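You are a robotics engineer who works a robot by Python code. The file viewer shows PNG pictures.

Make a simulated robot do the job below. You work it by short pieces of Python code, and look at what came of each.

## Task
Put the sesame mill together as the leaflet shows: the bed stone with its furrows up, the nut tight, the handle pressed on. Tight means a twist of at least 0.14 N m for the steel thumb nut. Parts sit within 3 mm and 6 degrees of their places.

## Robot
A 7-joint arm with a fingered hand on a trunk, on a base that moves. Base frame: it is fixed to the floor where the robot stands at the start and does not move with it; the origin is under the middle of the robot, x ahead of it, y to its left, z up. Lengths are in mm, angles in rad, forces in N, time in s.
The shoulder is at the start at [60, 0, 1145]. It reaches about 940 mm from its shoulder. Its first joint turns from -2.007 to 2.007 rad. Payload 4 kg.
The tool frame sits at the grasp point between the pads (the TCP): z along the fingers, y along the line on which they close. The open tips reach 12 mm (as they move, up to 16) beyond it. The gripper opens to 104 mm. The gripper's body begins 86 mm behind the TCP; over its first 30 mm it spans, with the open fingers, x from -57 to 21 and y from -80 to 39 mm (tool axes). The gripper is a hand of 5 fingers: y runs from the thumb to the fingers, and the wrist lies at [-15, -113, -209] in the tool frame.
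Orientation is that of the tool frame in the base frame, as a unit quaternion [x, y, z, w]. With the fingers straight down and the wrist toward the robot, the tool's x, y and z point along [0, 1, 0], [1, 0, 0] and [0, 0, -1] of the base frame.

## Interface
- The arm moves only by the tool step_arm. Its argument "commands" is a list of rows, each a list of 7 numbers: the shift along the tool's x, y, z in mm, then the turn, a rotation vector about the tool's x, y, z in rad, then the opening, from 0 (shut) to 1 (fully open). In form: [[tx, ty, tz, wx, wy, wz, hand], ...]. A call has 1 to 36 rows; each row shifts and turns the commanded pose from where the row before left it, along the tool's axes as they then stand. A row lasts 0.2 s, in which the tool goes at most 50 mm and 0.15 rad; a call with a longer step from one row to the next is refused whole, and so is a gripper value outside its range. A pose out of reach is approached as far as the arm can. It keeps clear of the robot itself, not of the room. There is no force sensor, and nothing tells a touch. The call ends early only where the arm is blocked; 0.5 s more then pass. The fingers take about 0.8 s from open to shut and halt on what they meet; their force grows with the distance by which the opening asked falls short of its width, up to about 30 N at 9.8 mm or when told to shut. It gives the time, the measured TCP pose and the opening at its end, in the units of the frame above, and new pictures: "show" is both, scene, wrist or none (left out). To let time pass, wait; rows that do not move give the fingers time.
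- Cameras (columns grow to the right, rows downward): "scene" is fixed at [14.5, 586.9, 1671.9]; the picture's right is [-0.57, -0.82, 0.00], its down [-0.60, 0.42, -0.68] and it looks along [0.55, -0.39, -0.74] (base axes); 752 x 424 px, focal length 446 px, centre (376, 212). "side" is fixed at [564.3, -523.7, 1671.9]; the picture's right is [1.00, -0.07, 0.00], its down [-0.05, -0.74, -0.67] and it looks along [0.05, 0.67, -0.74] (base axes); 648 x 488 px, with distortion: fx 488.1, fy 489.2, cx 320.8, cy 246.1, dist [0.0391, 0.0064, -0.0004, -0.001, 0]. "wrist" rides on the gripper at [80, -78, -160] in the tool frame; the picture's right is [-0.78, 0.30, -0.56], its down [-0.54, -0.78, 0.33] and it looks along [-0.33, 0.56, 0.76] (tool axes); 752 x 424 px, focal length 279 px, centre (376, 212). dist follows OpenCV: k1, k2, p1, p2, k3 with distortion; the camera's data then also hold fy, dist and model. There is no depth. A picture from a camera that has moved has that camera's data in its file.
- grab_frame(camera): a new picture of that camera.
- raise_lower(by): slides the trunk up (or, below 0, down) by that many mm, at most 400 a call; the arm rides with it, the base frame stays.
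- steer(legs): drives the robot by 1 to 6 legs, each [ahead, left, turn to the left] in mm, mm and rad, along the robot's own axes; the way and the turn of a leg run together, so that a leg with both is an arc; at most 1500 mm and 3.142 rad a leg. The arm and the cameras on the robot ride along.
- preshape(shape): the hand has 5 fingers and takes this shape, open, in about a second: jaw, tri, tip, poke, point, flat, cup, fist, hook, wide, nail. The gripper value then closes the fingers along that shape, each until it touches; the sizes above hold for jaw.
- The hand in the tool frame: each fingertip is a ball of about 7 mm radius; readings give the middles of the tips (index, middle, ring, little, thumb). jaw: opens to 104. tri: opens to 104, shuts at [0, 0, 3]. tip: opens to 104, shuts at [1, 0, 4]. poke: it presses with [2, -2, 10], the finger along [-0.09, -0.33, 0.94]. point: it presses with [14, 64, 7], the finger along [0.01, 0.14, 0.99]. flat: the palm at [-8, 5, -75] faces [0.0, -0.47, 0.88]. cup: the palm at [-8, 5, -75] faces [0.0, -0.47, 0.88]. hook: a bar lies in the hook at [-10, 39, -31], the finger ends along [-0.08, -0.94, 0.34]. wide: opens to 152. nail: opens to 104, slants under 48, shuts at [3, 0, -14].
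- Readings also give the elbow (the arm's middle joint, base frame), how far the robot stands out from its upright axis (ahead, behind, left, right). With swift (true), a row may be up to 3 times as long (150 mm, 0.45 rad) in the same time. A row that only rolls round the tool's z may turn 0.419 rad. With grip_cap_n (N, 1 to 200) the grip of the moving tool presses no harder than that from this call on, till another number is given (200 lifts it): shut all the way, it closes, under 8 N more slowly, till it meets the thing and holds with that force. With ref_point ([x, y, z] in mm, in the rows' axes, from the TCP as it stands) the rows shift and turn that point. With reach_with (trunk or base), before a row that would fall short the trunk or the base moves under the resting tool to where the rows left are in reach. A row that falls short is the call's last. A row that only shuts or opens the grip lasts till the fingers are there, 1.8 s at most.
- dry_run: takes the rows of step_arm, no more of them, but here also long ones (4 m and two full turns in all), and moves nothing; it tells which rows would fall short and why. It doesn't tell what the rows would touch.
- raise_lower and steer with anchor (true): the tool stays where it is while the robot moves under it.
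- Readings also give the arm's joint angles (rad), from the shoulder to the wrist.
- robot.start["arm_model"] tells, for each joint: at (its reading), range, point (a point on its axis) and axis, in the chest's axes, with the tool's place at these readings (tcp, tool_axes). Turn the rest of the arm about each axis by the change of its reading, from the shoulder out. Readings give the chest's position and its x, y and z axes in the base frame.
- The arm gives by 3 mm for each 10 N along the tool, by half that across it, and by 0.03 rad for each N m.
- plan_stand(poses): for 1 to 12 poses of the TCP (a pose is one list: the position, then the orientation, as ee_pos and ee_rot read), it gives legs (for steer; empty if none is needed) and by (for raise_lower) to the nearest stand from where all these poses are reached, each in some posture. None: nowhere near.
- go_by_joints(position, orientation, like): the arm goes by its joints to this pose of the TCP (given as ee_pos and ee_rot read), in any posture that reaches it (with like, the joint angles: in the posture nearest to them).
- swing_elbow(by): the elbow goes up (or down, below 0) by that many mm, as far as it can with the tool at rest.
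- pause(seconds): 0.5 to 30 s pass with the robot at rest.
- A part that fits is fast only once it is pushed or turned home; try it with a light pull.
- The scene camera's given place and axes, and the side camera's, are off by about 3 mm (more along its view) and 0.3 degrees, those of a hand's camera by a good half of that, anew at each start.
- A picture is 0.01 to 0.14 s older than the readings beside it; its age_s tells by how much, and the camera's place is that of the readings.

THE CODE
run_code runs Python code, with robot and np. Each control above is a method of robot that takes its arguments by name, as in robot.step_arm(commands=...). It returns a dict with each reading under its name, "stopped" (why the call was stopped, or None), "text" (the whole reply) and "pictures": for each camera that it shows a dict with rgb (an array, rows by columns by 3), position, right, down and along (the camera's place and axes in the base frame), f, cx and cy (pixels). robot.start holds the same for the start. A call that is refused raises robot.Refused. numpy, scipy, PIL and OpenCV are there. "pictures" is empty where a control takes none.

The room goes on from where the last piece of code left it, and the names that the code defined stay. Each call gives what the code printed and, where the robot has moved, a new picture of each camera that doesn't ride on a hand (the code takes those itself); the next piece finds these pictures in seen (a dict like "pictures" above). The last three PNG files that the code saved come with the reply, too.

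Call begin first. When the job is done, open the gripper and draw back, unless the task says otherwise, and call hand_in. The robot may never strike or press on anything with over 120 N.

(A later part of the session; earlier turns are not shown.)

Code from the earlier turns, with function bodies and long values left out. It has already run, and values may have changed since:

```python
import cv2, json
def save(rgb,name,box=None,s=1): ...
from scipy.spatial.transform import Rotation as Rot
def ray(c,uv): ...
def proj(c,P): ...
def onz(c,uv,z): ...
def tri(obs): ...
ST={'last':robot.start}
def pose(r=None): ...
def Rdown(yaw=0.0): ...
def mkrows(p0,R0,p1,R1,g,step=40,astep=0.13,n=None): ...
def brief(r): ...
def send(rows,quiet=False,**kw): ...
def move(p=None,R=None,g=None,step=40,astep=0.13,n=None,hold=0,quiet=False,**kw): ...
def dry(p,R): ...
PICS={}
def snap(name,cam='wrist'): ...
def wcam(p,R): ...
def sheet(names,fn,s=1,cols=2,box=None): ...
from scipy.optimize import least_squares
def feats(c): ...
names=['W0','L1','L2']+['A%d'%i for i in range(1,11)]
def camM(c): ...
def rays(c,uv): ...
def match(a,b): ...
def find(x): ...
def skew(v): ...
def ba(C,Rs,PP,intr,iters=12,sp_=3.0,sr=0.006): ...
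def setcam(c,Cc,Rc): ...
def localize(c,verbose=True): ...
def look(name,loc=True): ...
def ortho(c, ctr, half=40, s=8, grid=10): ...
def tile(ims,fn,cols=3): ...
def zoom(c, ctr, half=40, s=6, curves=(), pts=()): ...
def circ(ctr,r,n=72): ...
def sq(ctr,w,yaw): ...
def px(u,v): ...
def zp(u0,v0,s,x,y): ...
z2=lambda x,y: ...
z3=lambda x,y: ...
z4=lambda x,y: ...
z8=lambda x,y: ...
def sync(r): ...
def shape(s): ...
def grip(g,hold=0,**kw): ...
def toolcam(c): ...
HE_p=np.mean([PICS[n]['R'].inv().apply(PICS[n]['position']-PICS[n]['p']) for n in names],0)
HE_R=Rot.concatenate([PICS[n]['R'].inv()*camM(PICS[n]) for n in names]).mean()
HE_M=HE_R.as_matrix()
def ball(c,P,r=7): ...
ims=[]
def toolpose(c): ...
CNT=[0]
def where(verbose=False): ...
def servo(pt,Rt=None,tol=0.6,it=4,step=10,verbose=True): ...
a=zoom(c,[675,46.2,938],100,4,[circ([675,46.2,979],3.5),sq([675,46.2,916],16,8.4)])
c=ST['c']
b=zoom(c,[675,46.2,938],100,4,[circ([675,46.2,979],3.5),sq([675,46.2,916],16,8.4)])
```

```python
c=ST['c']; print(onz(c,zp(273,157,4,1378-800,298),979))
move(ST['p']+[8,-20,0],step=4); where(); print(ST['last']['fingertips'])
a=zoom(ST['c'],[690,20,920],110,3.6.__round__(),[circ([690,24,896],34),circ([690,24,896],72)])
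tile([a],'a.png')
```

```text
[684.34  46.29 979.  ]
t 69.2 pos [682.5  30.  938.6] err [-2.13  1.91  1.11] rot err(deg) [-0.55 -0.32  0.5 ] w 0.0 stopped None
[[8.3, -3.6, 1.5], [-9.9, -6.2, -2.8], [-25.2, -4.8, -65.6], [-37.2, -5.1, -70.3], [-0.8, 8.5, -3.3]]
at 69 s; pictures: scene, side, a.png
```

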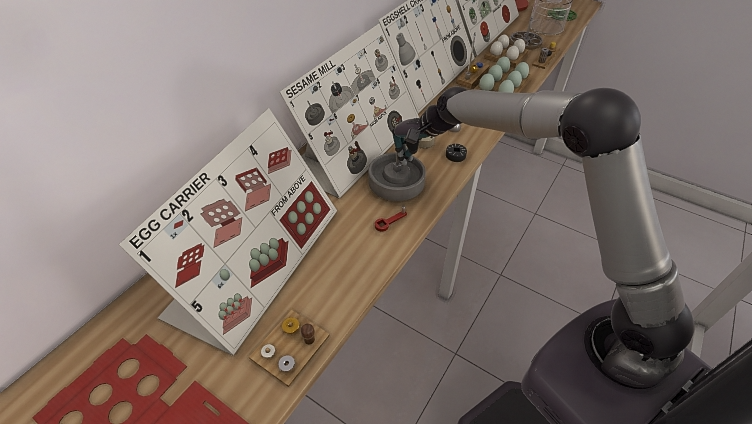

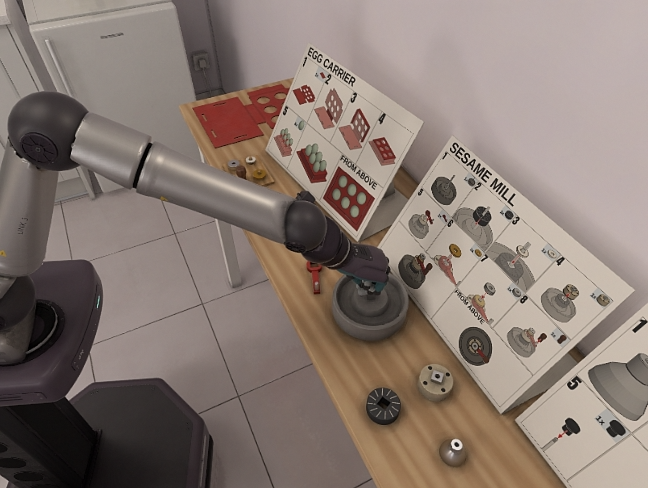

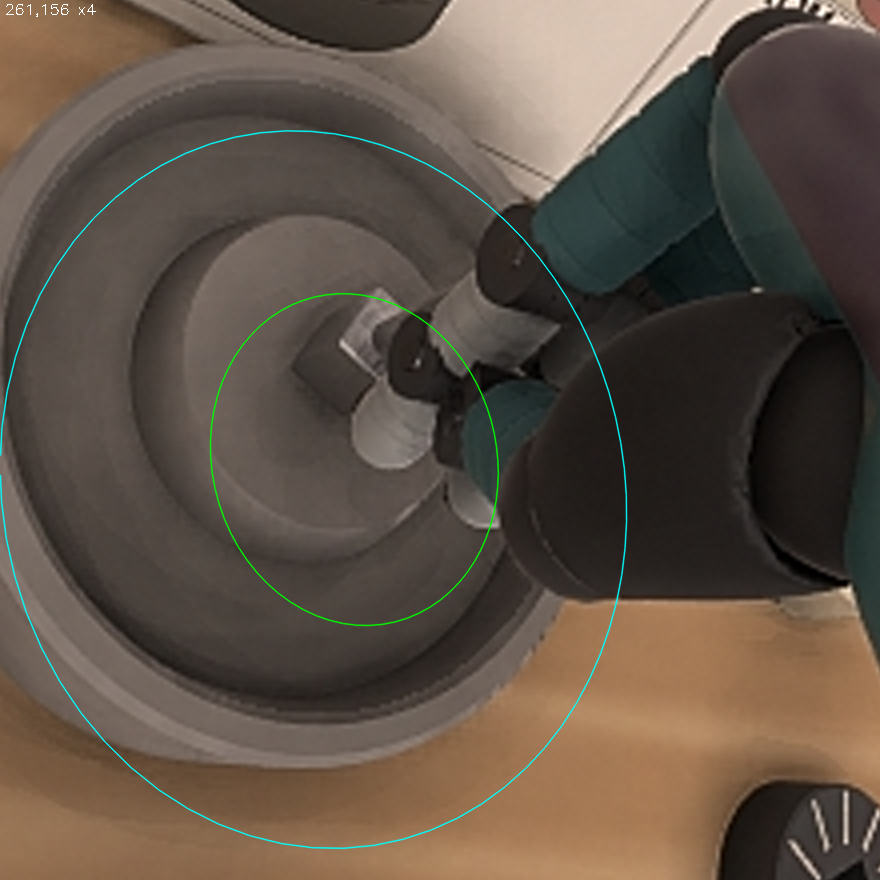

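```python
ims=[]
for k in range(2):
    move(ST['p']+[-4,10,0],step=2); where(); print(ST['last']['fingertips'])
    ims.append(zoom(ST['c'],[690,40,920],130,3,[circ([690,44,896],34),circ([690,44,896],72),circ([690,44,853],75)]))
tile(ims,'a.png')
```

```text
t 71.1 pos [679.1  32.9 938.7] err [-1.53 -5.19  1.21] rot err(deg) [-0.22 -0.28 -0.39] w 0.0 stopped None
[[8.7, -2.0, 3.6], [-9.3, -6.4, -2.7], [-25.2, -4.8, -65.6], [-37.2, -5.1, -70.3], [0.9, 11.4, -3.9]]
t 72.8 pos [676.5  41.2 938.7] err [-0.13 -6.89  1.21] rot err(deg) [ 0.01 -0.18 -0.87] w 0.0 stopped None
[[8.4, -3.3, 1.9], [-9.3, -6.4, -2.7], [-24.9, -3.7, -66.4], [-36.7, -5.8, -69.9], [0.4, 13.0, -5.9]]
at 73 s; pictures: scene, side, a.png
```

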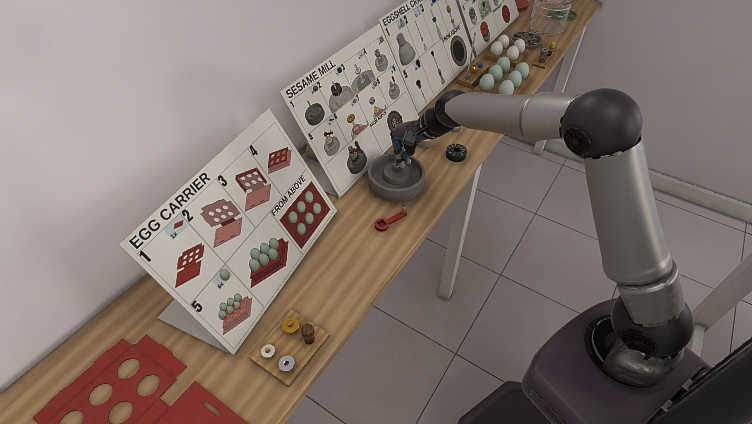

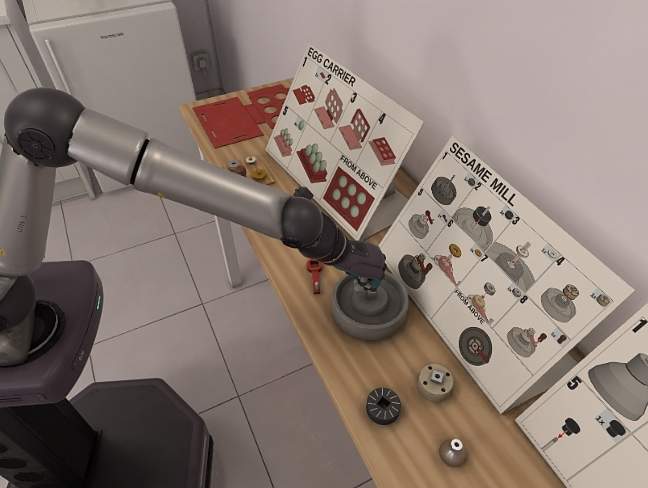

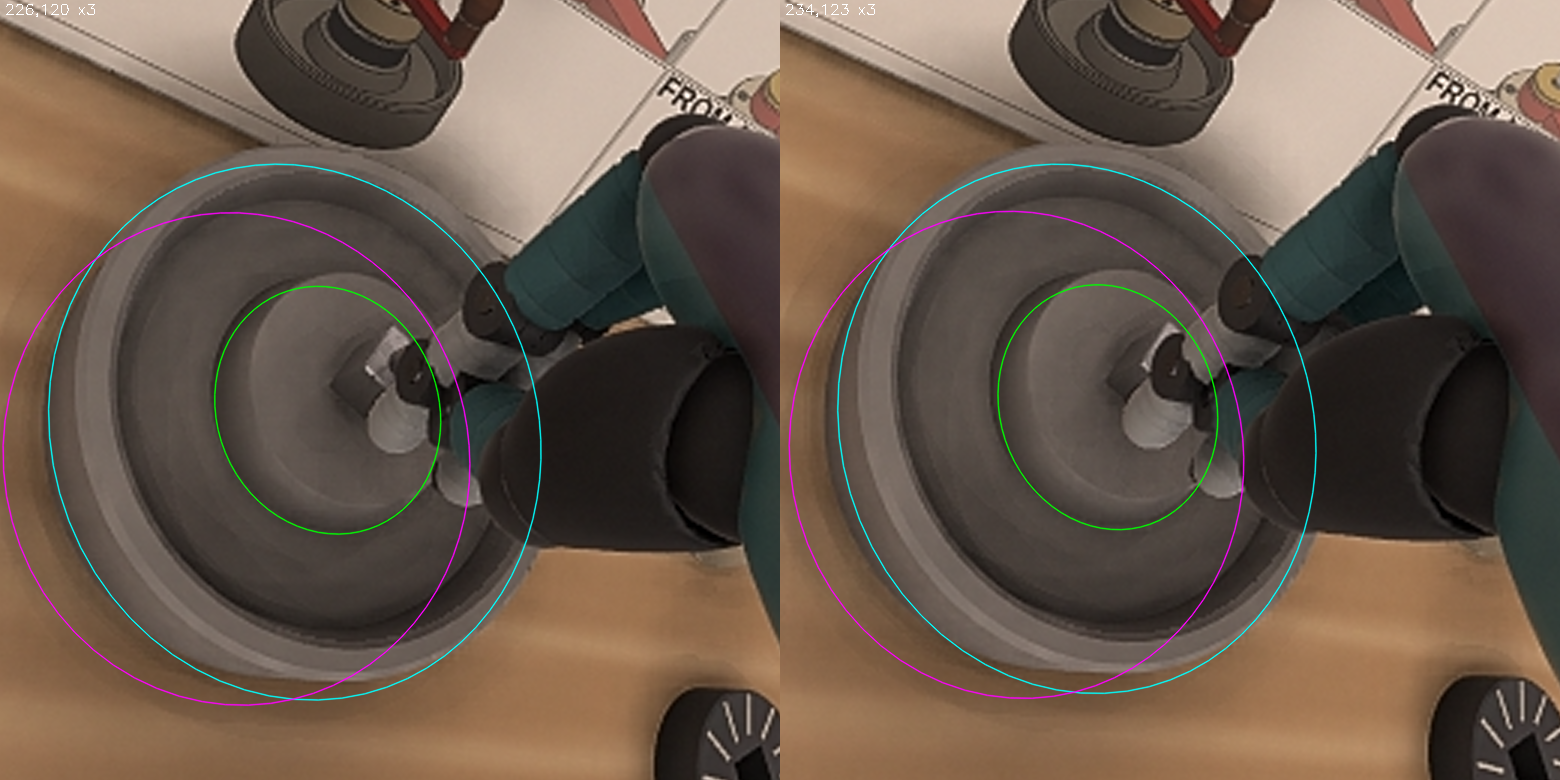

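```python
c=ST['c']
plat=[(1030,365),(1060,293),(1120,270),(1170,280),(1045,430),(1085,480),(1150,506)]
P=np.array([onz(c,zp(234,123,3,x-780,y),896) for x,y in plat])
def fitc(P):
    s=least_squares(lambda x:np.linalg.norm(P[:,:2]-x[:2],axis=1)-x[2],[*P[:,:2].mean(0),30]);return s.x,np.abs(s.fun).max()
print(fitc(P))
x,_=fitc(P)
tile([zoom(c,[690,40,920],130,4,[circ([x[0],x[1],896],34),circ([x[0],x[1],896],72),circ([x[0],x[1],853],75)]),zoom(PICS['A6'],[698.6,-.6,920],130,4,[circ([698.6,-.6,896],34),circ([698.6,-.6,896],72),circ([698.6,-.6,853],75)])],'a.png')
```

```text
(array([700.37,  40.06,  34.11]), np.float64(0.5087322402657506))
at 73 s; pictures: none, as the robot has not moved
```

View /workdir/runs/start0/a.png

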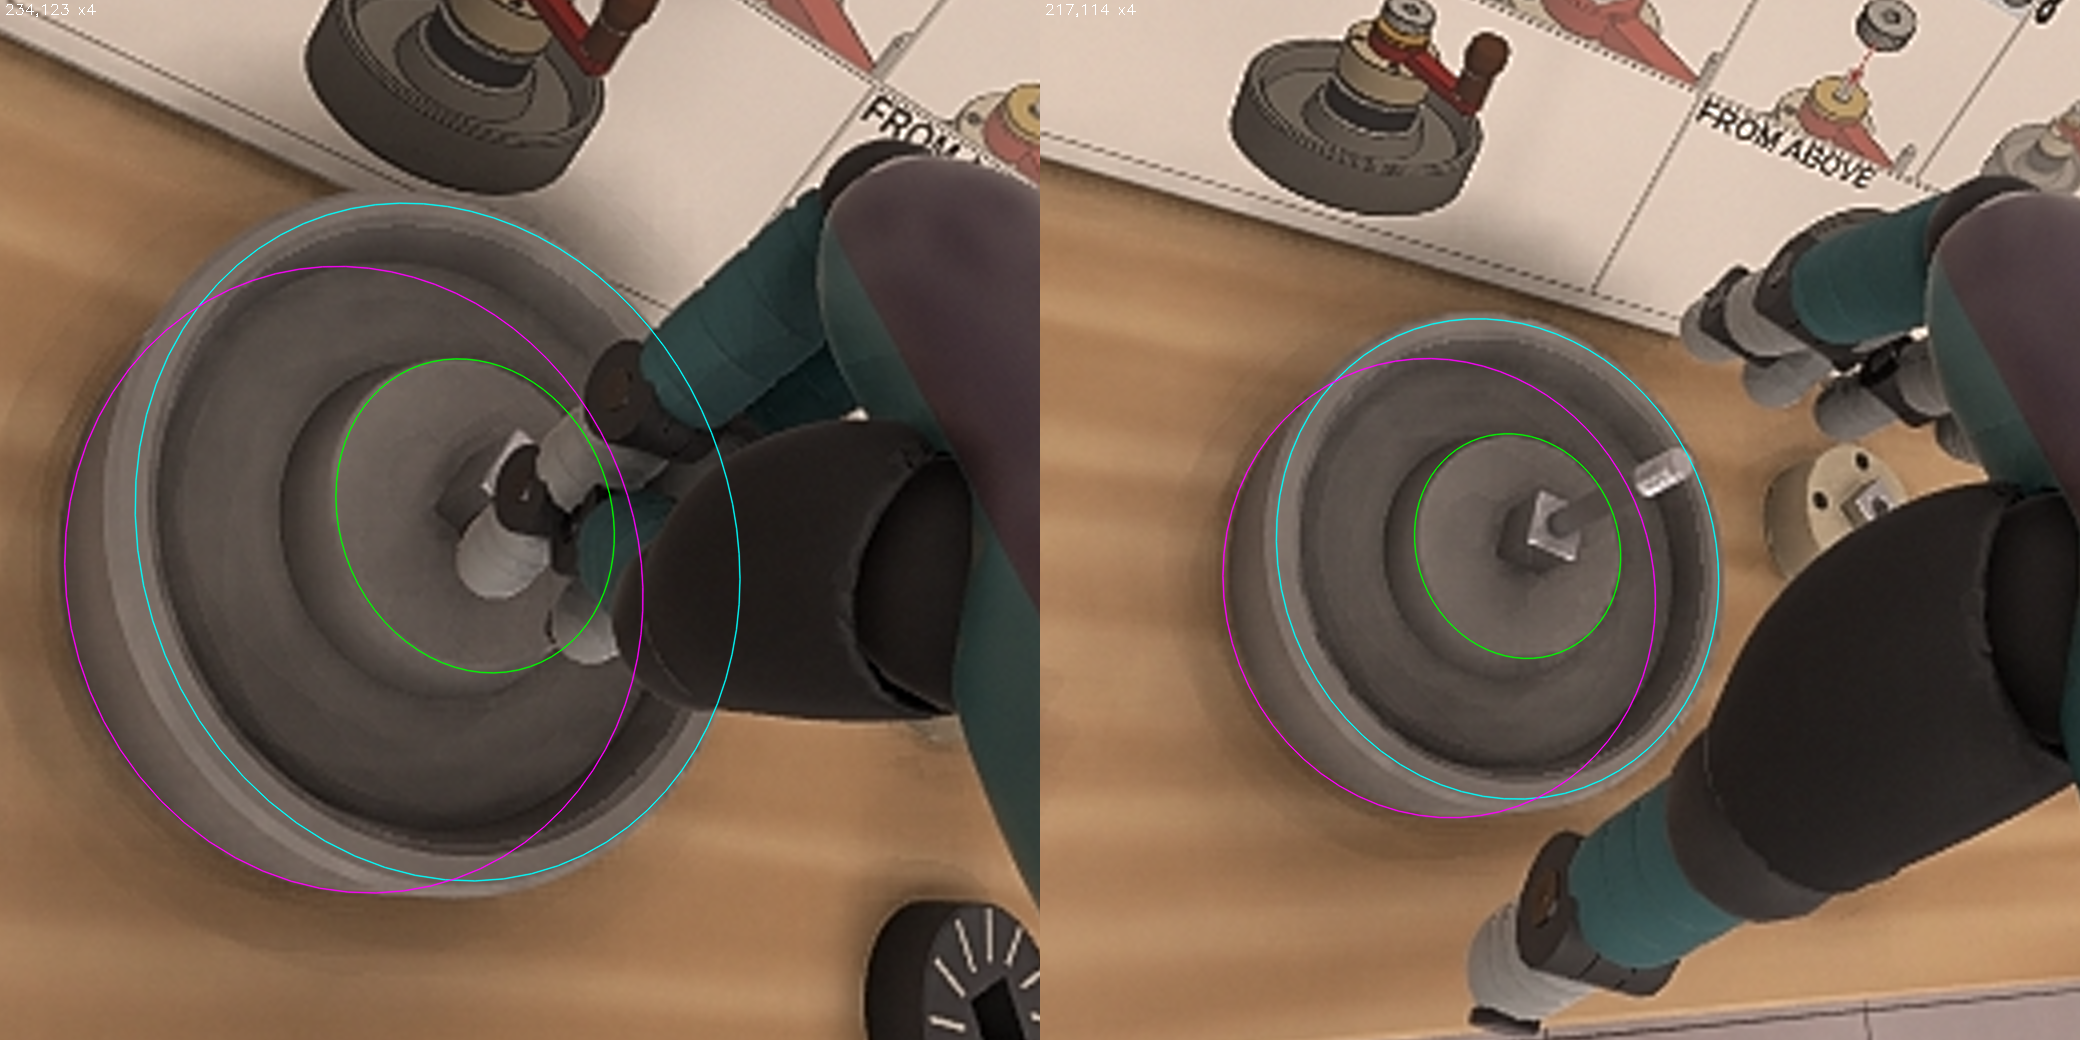

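```python
grip(0,grip_cap_n=4)
ims=[]
for k in range(2):
    move(ST['p']+[0,-18,0],step=3); where(); print(ST['last']['fingertips'])
    y=40-18*(k+1)+10
    ims.append(zoom(ST['c'],[700,y,920],130,3,[circ([700,y,896],34),circ([700,y,896],72),circ([700,y,853],75)]))
tile(ims,'a.png')
```

```text
grip 0.000 w 0.0 [[8.8, 0.2, 2.9], [-10.0, -5.5, -2.3], [-24.9, -3.7, -66.4], [-36.7, -5.8, -69.9], [0.0, 11.7, -3.8]]
t 75.5 pos [673.7  28.  937.4] err [-2.93 -2.09 -0.09] rot err(deg) [-0.31 -0.21 -0.23] w 0.0 stopped None
[[8.8, 1.4, 3.9], [-10.0, -5.5, -2.3], [-24.4, -5.7, -58.5], [-37.0, -8.1, -66.3], [-0.4, 9.8, -3.0]]
t 79.1 pos [674.   10.6 937.3] err [-2.63 -1.49 -0.19] rot err(deg) [-0.31 -0.21 -0.23] w 0.0 stopped None
[[8.8, 1.4, 3.9], [-10.0, -5.5, -2.3], [-24.4, -5.7, -58.5], [-37.0, -8.1, -66.3], [-0.4, 9.8, -3.0]]
at 79 s; pictures: scene, side, a.png
```

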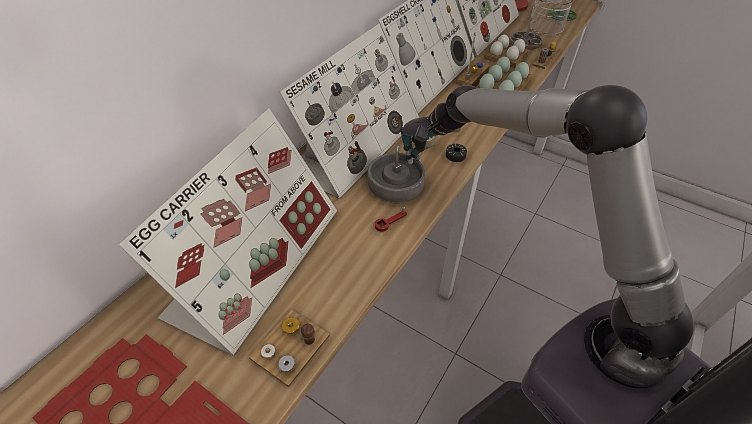

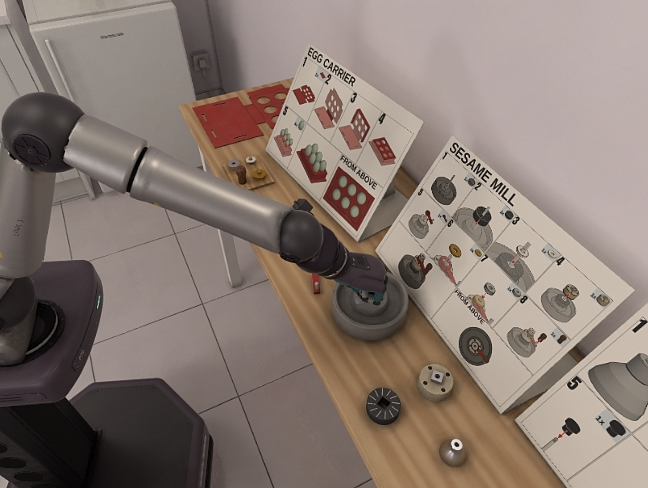

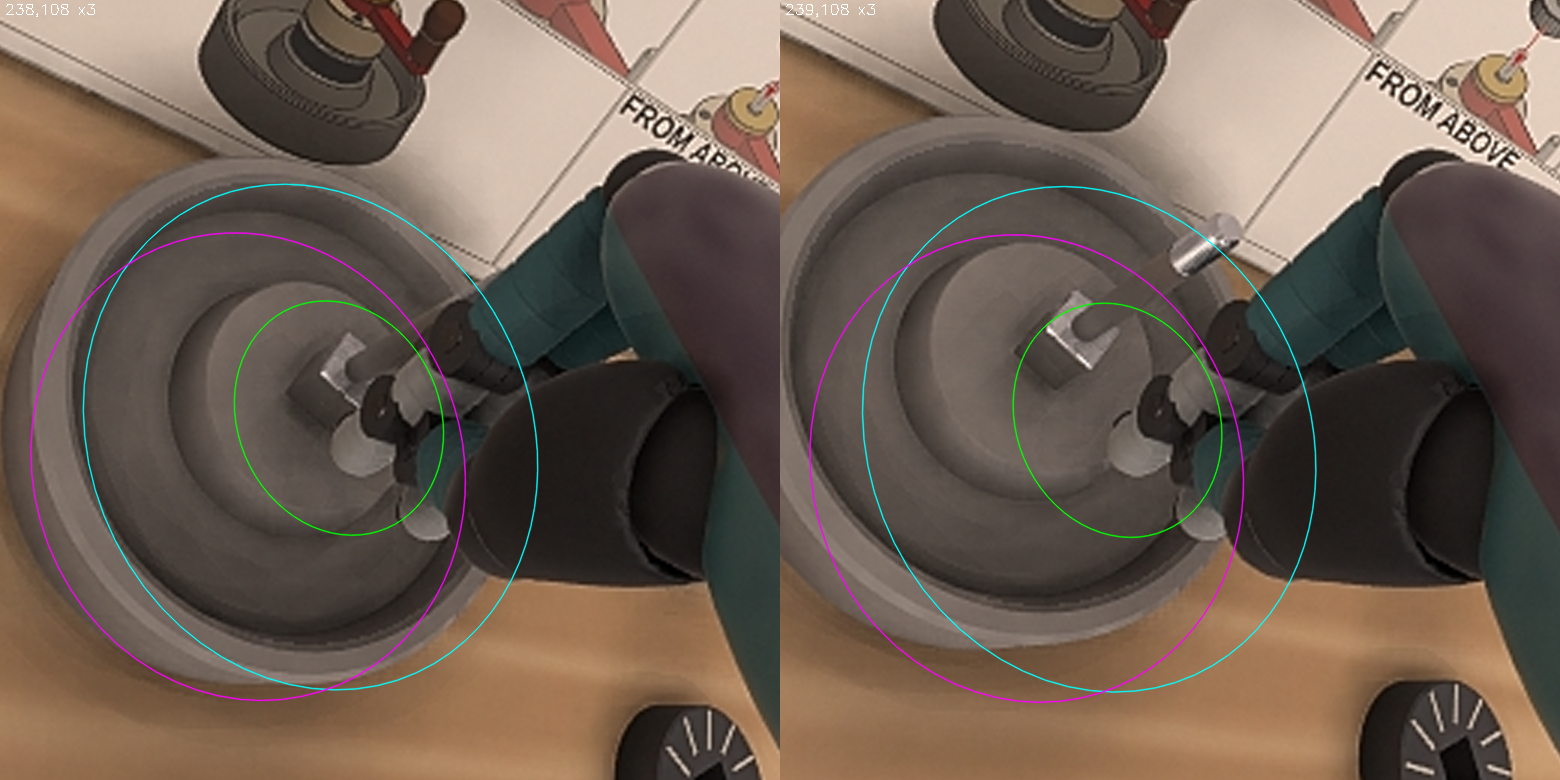

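```python
move(ST['p']+[0,-10,0],step=5)
move(ST['p']+[0,0,110],step=15)
shape('poke')
move([700,135,1045],Rdown(10),step=20)
where(True)
c=ST['c']
tile([ortho(c,[700,40,916],40,7),ortho(PICS['V%d'%(CNT[0]-1)],[700,40,916],40,7),zoom(toolcam(c),[0,0,0],70,4,[ball(toolcam(c),t) for t in ST['last']['fingertips']],[[0,0,0]])],'a.png')
```

```text
t 82.0 pos [675.9   1.4 937. ] err [-0.73 -0.69 -0.49] rot err(deg) [-0.31 -0.21 -0.23] w 0.0 stopped None
t 84.1 pos [ 674.2    2.6 1047.8] err [-2.43  0.51  0.31] rot err(deg) [-0.31 -0.21 -0.23] w 0.0 stopped None
poke 0.0 [[1.8, 5.5, 4.3], [-9.9, -2.7, -44.2], [-24.7, -6.8, -49.5], [-38.6, -9.2, -54.0], [10.5, 0.9, -38.0]]
t 87.8 pos [ 698.4  134.9 1045.4] err [-1.6 -0.1  0.4] rot err(deg) [-0.15 -0.18 -0.34] w 0.0 stopped None
loc n 227 med px 0.25 shift [-0.9  -1.24  0.62] rot [ 0.03  0.03 -0.03]
at 88 s; pictures: scene, side, a.png
```

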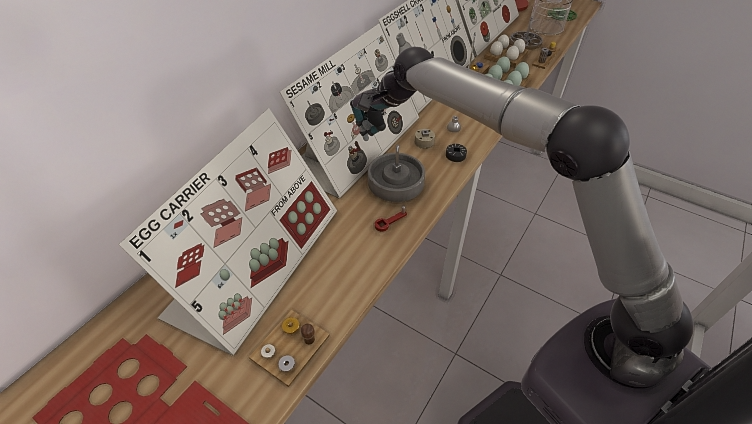

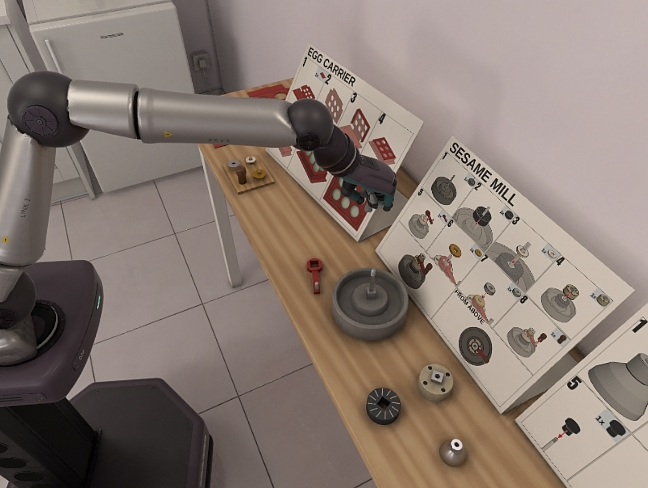

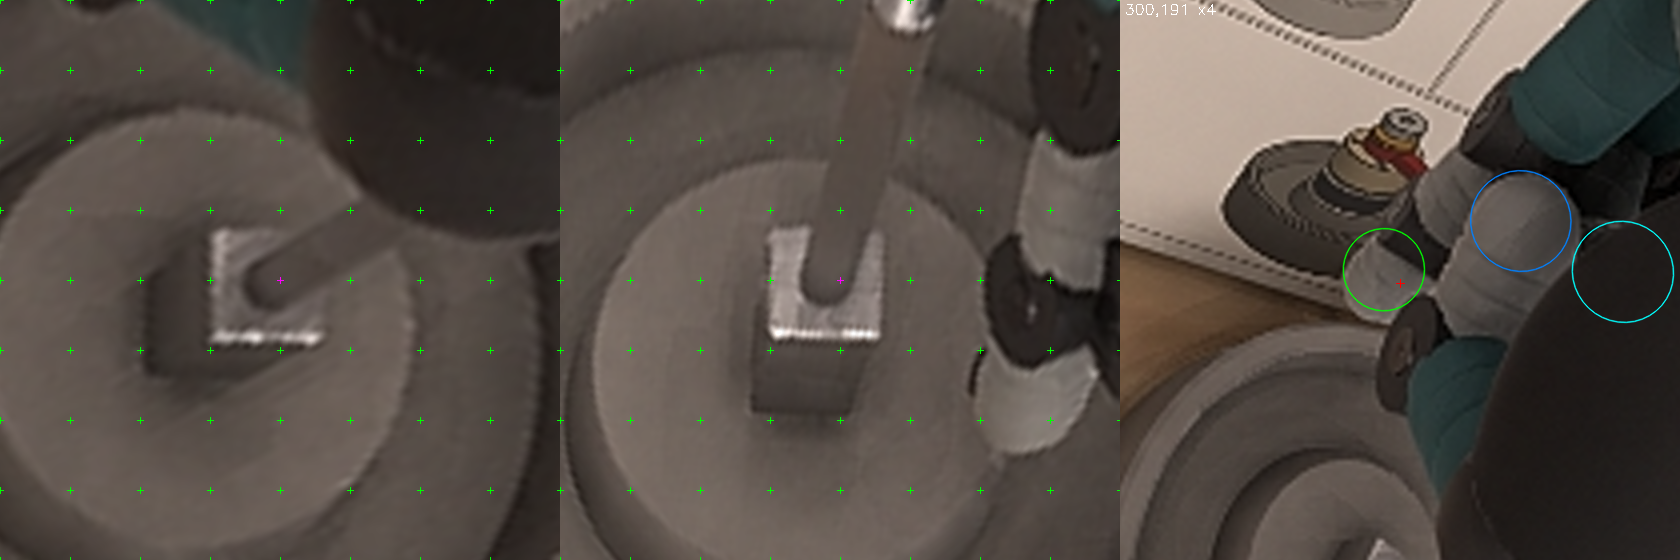

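```python
move([698,135,950],step=15); move([698,135,885],step=10)
ims=[]
for y in [105,90]:
    move([698,y,885],step=3); where(); print(ST['last']['fingertips'])
    ims.append(ortho(ST['c'],[700,y-80,896],80,4))
tile(ims,'a.png')
```

```text
t 89.7 pos [697.1 132.4 950.5] err [-0.9 -2.6  0.5] rot err(deg) [-0.15 -0.18 -0.51] w 0.0 stopped None
t 91.6 pos [697.2 133.4 884.3] err [-0.8 -1.6 -0.7] rot err(deg) [-0.22 -0.26 -0.51] w 0.0 stopped None
t 94.4 pos [696.4 110.2 885.7] err [-1.6  5.2  0.7] rot err(deg) [ 0.42 -0.21 -0.18] w 0.0 stopped None
[[2.2, -1.3, 3.2], [-8.8, -3.8, -46.9], [-24.5, -6.8, -55.0], [-37.7, -7.9, -61.6], [6.3, -2.7, -41.6]]
t 96.1 pos [696.3  94.  884.6] err [-1.7  4.  -0.4] rot err(deg) [ 0.18 -0.15 -0.02] w 0.0 stopped None
[[2.3, -0.7, 3.2], [-8.8, -3.8, -46.9], [-24.5, -6.8, -55.0], [-37.7, -7.9, -61.6], [6.3, -2.7, -41.6]]
at 96 s; pictures: scene, side, a.png
```

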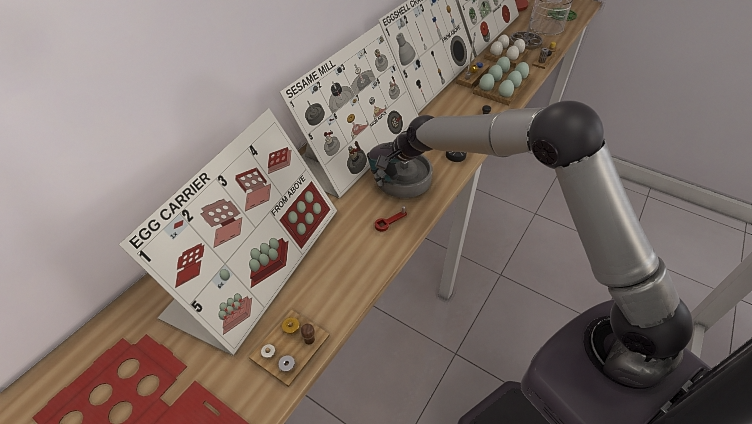

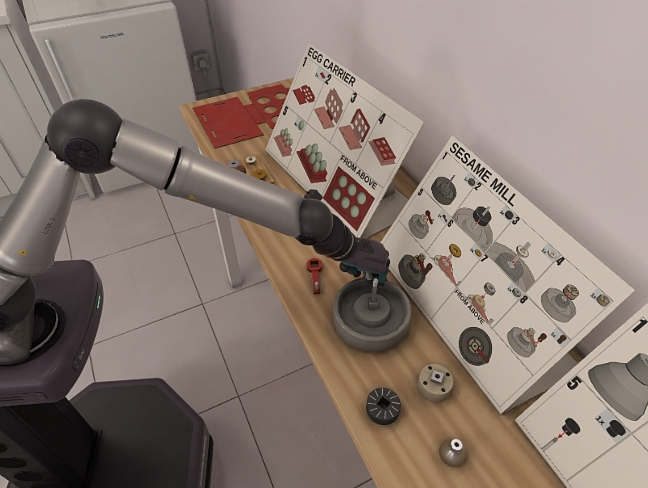

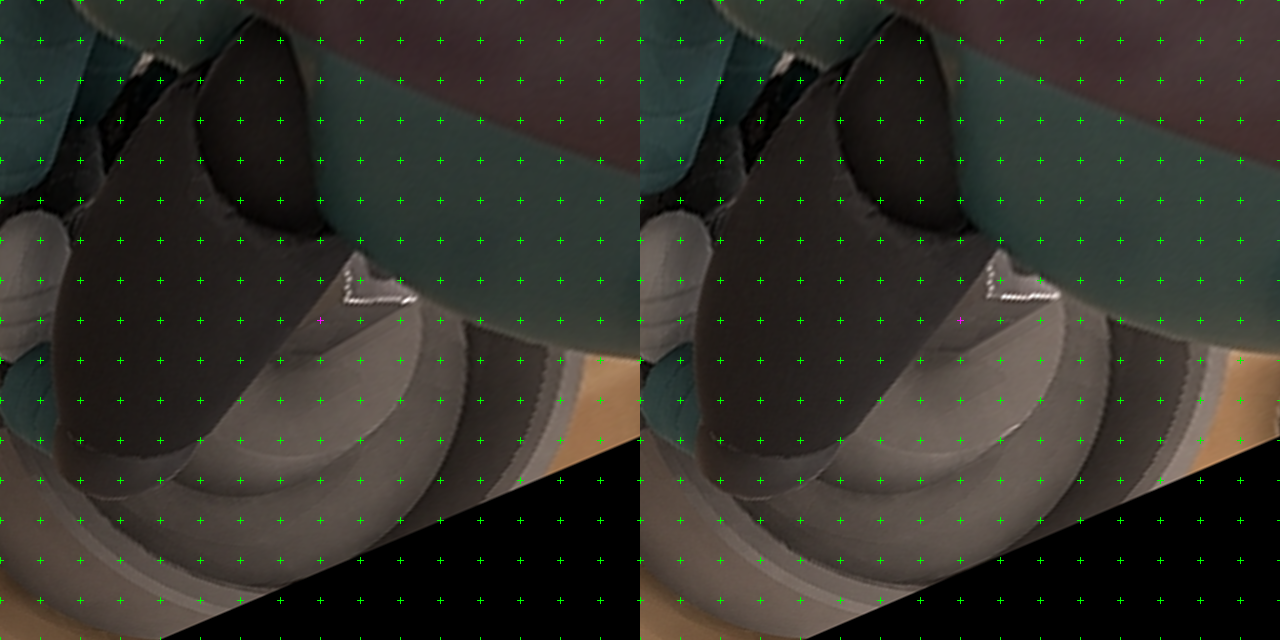

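```python
move([701,72,885],step=3)
move([701,95,885],step=8)
move([698,95,1045],step=15)
shape('tri')
move([660,-50,1045],Rdown(0),step=20); look('C1')
move([690,-90,1040],Rdown(35),step=20); look('C2')
tile([ortho(PICS[n],[701,0,z],20,14,5) for z in (916,979) for n in ['C1','C2']],'a.png',2)
```

```text
t 98.1 pos [700.   74.8 883.7] err [-1.   2.8 -1.3] rot err(deg) [ 0.09 -0.07  0.07] w 0.0 stopped None
t 99.3 pos [700.   91.5 884.1] err [-1.  -3.5 -0.9] rot err(deg) [-0.47 -0.2  -0.18] w 0.0 stopped None
t 101.9 pos [ 696.2   93.2 1043.1] err [-1.8 -1.8 -1.9] rot err(deg) [-0.38 -0.28 -0.18] w 0.0 stopped None
tri 96.8 [[6.6, 53.1, 5.0], [-8.8, 55.9, 4.3], [-24.5, -6.8, -55.0], [-36.1, -8.1, -61.8], [-0.4, -56.4, 1.3]]
t 105.1 pos [ 657.7  -52.9 1045.7] err [-2.3 -2.9  0.7] rot err(deg) [-0.4  -0.08 -0.08] w 101.5 stopped None
loc n 551 med px 0.20 shift [-0.4  -0.04  0.99] rot [-0.07 -0.06 -0.03]
t 107.2 pos [ 688.1  -93.2 1036.9] err [-1.9 -3.2 -3.1] rot err(deg) [-0.41 -0.04 -0.18] w 101.2 stopped None
loc n 369 med px 0.22 shift [-2.23  0.1   0.97] rot [-0.    0.08  0.03]
at 107 s; pictures: scene, side, a.png
```

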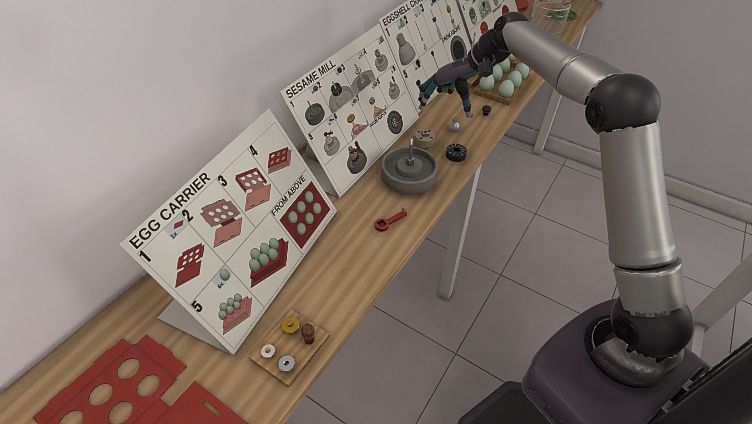

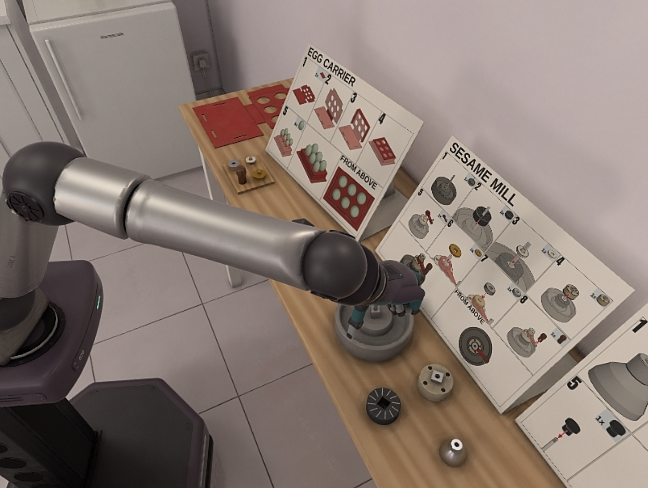

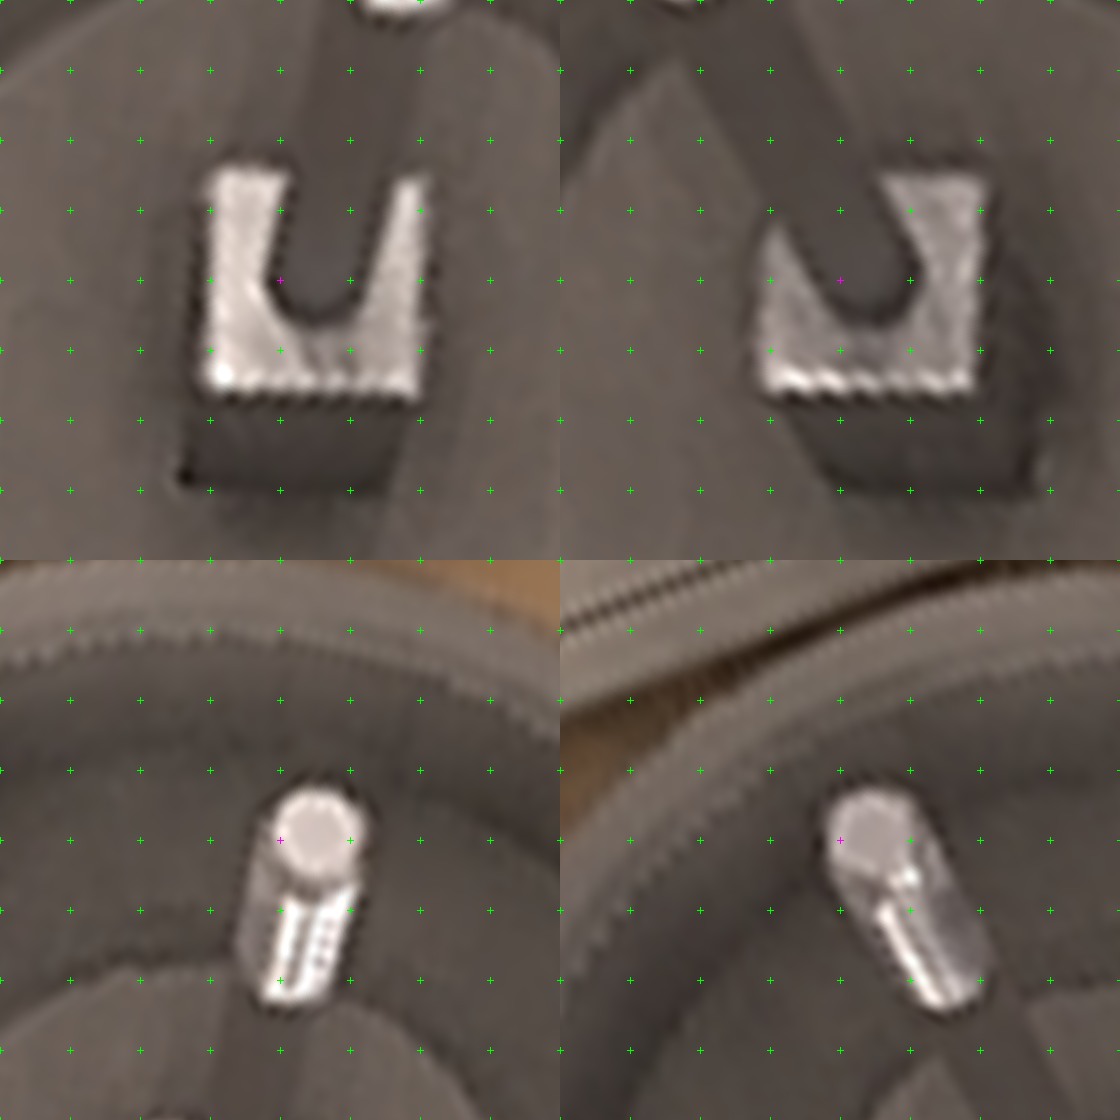

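```python
SP=np.array([701.3,-2.4])
grip(0.8,grip_cap_n=15)
move([693.6,-166.2,1000],Rdown(0),step=20)
move([693.6,-166.2,905],step=15)
servo([693.6,-166.2,900],Rdown(0),tol=0.8)
move(ST['p']+[0,0,-31],step=8)
servo([693.6,-166.2,869],Rdown(0),tol=0.8)
a=zoom(ST['c'],[693.6,-166.2,873.5],80,5,[circ([693.6,-166.2,873.5],28.5),sq([693.6,-166.2,873.5],17,47)])
grip(0.62); grip(0.3,hold=2); where(True); PICS['G1']=ST['c']
b=zoom(ST['c'],[693.6,-166.2,873.5],80,5,[circ([693.6,-166.2,873.5],28.5),sq([693.6,-166.2,873.5],17,47)])
tile([a,b],'a.png')
```

```text
grip 0.800 w 83.4 [[9.3, 47.6, 3.8], [-8.3, 49.0, 3.7], [-24.5, -6.8, -55.0], [-36.1, -8.1, -61.8], [0.4, -50.0, 2.5]]
t 109.7 pos [ 689.8 -169.4  998.8] err [-3.8 -3.2 -1.2] rot err(deg) [-0.08 -0.08 -0.24] w 83.3 stopped None
t 111.6 pos [ 692.4 -169.3  902.7] err [-1.2 -3.1 -2.3] rot err(deg) [-0.08 -0.08 -0.16] w 83.3 stopped None
 servo [ 692.07 -169.36  903.4 ] e [ 1.53  3.16 -3.4 ] [ 0.02 -0.02  0.26]
 servo [ 693.   -165.74  901.56] e [ 0.6  -0.46 -1.56] [0.07 0.01 0.25]
 servo [ 693.13 -166.57  900.07] e [ 0.47  0.37 -0.07] [ 0.12 -0.1  -0.23]
t 114.0 pos [ 695.1 -166.3  869.4] err [-0.63 -2.8   0.37] rot err(deg) [-0.   -0.07 -0.51] w 83.3 stopped None
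 servo [ 693.31 -166.55  869.14] e [ 0.29  0.35 -0.14] [ 0.06 -0.12 -0.21]
grip 0.620 w 64.8 [[9.3, 38.8, 3.5], [-9.7, 38.5, 3.4], [-24.5, -6.8, -55.0], [-36.7, -8.0, -60.3], [0.2, -39.9, 3.0]]
grip 0.300 w 50.0 [[9.1, 31.9, 4.2], [-8.0, 32.4, 4.4], [-24.4, -7.3, -63.1], [-35.8, -8.2, -67.7], [-0.6, -34.1, 3.3]]
loc n 69 med px 0.42 shift [-1.16  1.03 -0.11] rot [-0.05  0.21 -0.06]
at 117 s; pictures: scene, side, a.png
```

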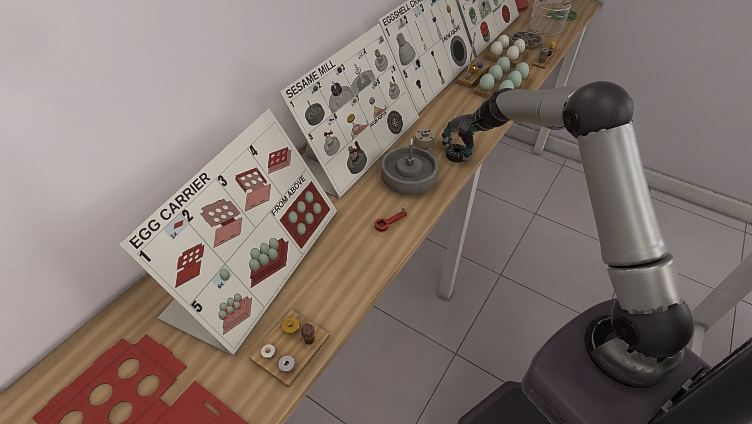

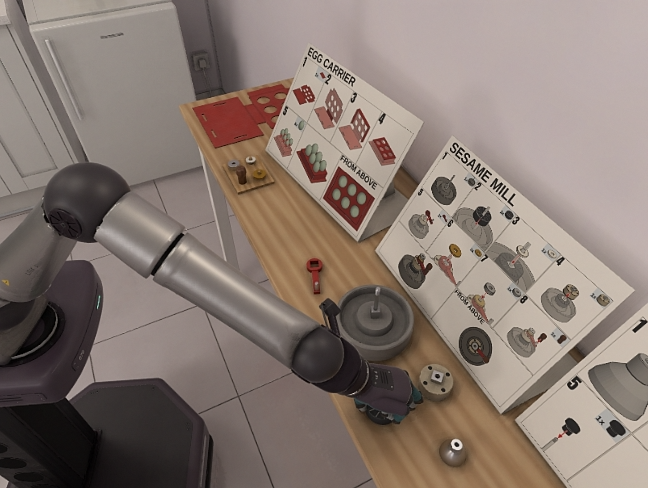

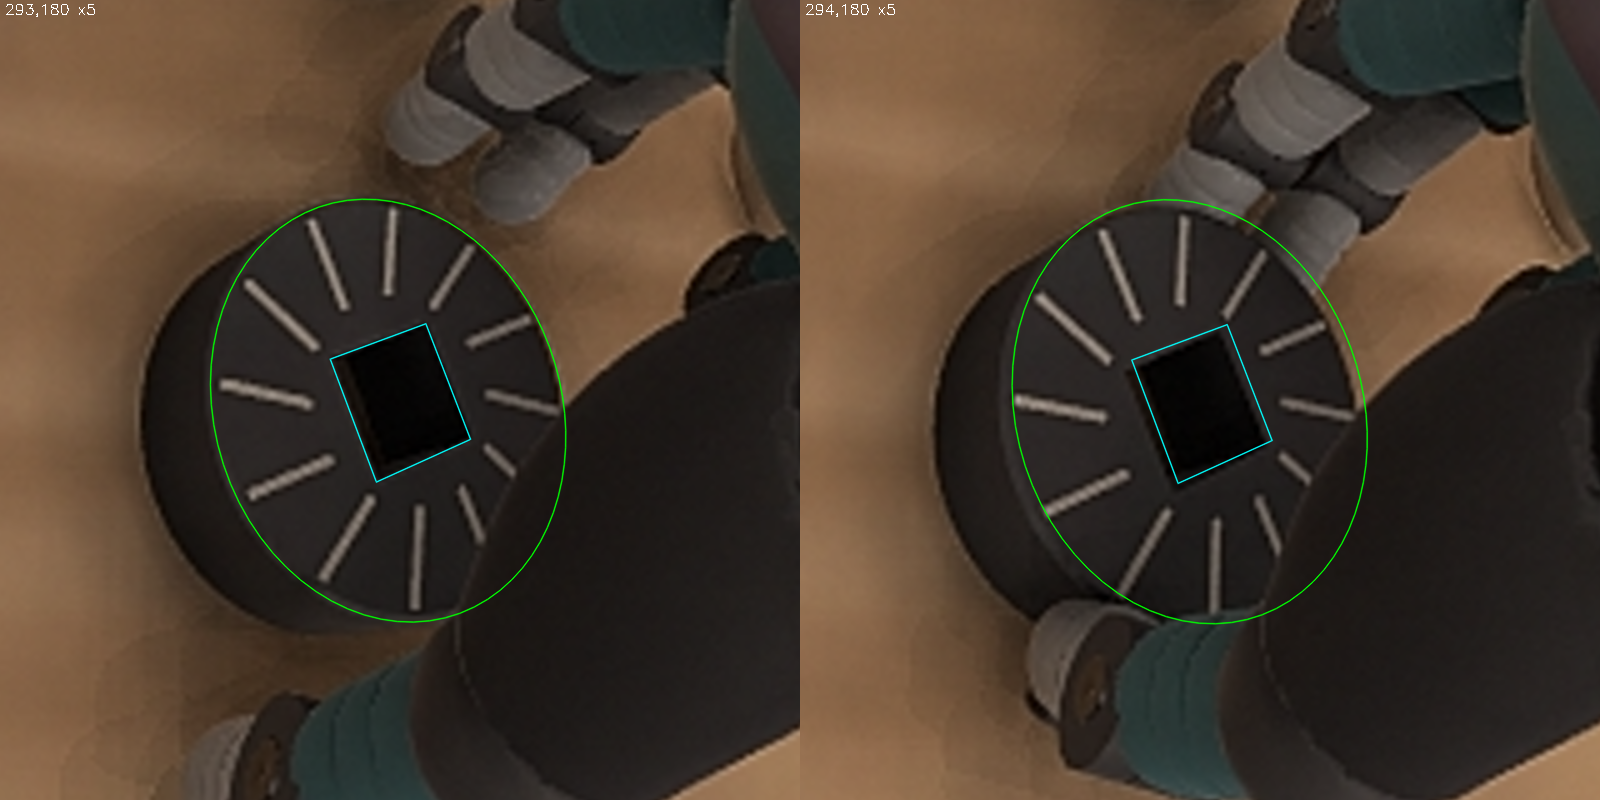

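```python
from scipy.ndimage import map_coordinates, gaussian_filter
def gray(c,sig=0.6): return gaussian_filter(cv2.cvtColor(c['rgb'],cv2.COLOR_RGB2GRAY).astype(float),sig)
def samp(g,uv): return map_coordinates(g,[uv[:,1],uv[:,0]],order=1,mode='nearest')
def mktemplate(c,p,R,pts,sig=0.6):
    return dict(pts=pts,val=samp(gray(c,sig),proj(c,p+R.apply(pts))))
def track(c,T,p,R,mask=None,free=(0,1,2,3,4,5),sigs=(1.5,0.6),verbose=True):
    pts,val=T['pts'],T['val']
    if mask is not None:
        uv=proj(c,p+R.apply(pts)).round().astype(int); ok=mask[uv[:,1].clip(0,423),uv[:,0].clip(0,751)]>0; pts,val=pts[ok],val[ok]
    vn=(val-val.mean())/val.std(); x=np.zeros(len(free)); sc=np.array([1,1,1,.03,.03,.03])[list(free)]
    def full(x):
        y=np.zeros(6);y[list(free)]=x*sc;return p+y[:3],Rot.from_rotvec(y[3:])*R
    for sg in sigs:
        g=gray(c,sg)
        def f(x):
            q,Q=full(x);v=samp(g,proj(c,q+Q.apply(pts)));return (v-v.mean())/v.std()-vn
        s=least_squares(f,x,diff_step=None,jac=lambda x:np.stack([(f(x+0.05*e)-f(x-0.05*e))/0.1 for e in np.eye(len(x))],1),loss='soft_l1',f_scale=0.5);x=s.x
    q,Q=full(x)
    if verbose: print('track',q,'ypr',Q.as_euler('ZYX',degrees=True),'rms %.2f'%s.fun.std())
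    return q,Q
def Rz(d): return Rot.from_euler('z',d,degrees=True)
gx,gy=np.meshgrid(np.arange(-28,28.1,.4),np.arange(-28,28.1,.4));rr=np.hypot(gx,gy)
mm=(rr<27.8)&(rr>13)
TB=mktemplate(PICS['A2'],np.array([693.8,-165.9,873.5]),Rz(47),np.c_[gx[mm],gy[mm],0*gx[mm]])
for n in ['A3','A7','V%d'%(CNT[0]-1)]: track(PICS[n],TB,np.array([693.8,-165.9,873.5]),Rz(47),free=(0,1,5))
# mask of the thumb in this grip
TM=np.ones((424,752),np.uint8);cv2.fillPoly(TM,[np.array([(752,100),(440,200),(420,245),(400,262),(385,280),(382,296),(345,297),(335,310),(335,424),(752,424)])],0)
move(ST['p']+[0,0,30],step=8); move([693,-150,1030],Rdown(20),step=15)
p,R=where(True);c=ST['c']
pg,Rg=toolpose(PICS['G1']);off=Rg.inv().apply(np.array([692,-166,873.5])-pg);Ro=Rg.inv()*Rz(47)
q,Q=track(c,TB,p+R.apply(off),R*Ro,TM); off=R.inv().apply(q-p);Ro=R.inv()*Q;print(off,ST['last']['fingertips'])
def tf(q,Q,pts): return q+Q.apply(pts)
tile([zoom(c,q,80,5,[tf(q,Q,circ([0,0,0],28.5)),tf(q,Q,sq([0,0,0],17,0)),tf(q,Q,circ([0,0,-20],28.5))])],'a.png')
```

```text
track [ 693.89 -166.14  873.5 ] ypr [47.05  0.    0.  ] rms 0.22
track [ 693.58 -166.13  873.5 ] ypr [47.06  0.    0.  ] rms 0.32
track [ 693.79 -166.06  873.5 ] ypr [47.04  0.    0.  ] rms 0.54
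t 118.4 pos [ 693.3 -166.   898.3] err [-2.43 -2.5  -0.73] rot err(deg) [-0.09  0.01 -0.35] w 49.5 stopped None
t 120.6 pos [ 690.9 -151.5 1030.2] err [-2.1 -1.5  0.2] rot err(deg) [-0.16 -0.03 -0.05] w 49.4 stopped None
loc n 448 med px 0.20 shift [-1.42  0.15 -1.01] rot [-0.1   0.08 -0.02]
track [ 688.91 -151.67 1035.06] ypr [67.38  0.72  0.25] rms 0.49
[ 0.58 -1.47 -4.7 ] [[9.1, 31.9, 4.2], [-9.0, 31.6, 4.0], [-25.5, -4.0, -66.1], [-36.8, -5.4, -71.0], [-0.2, -33.9, 3.3]]
at 121 s; pictures: scene, side, a.png
```

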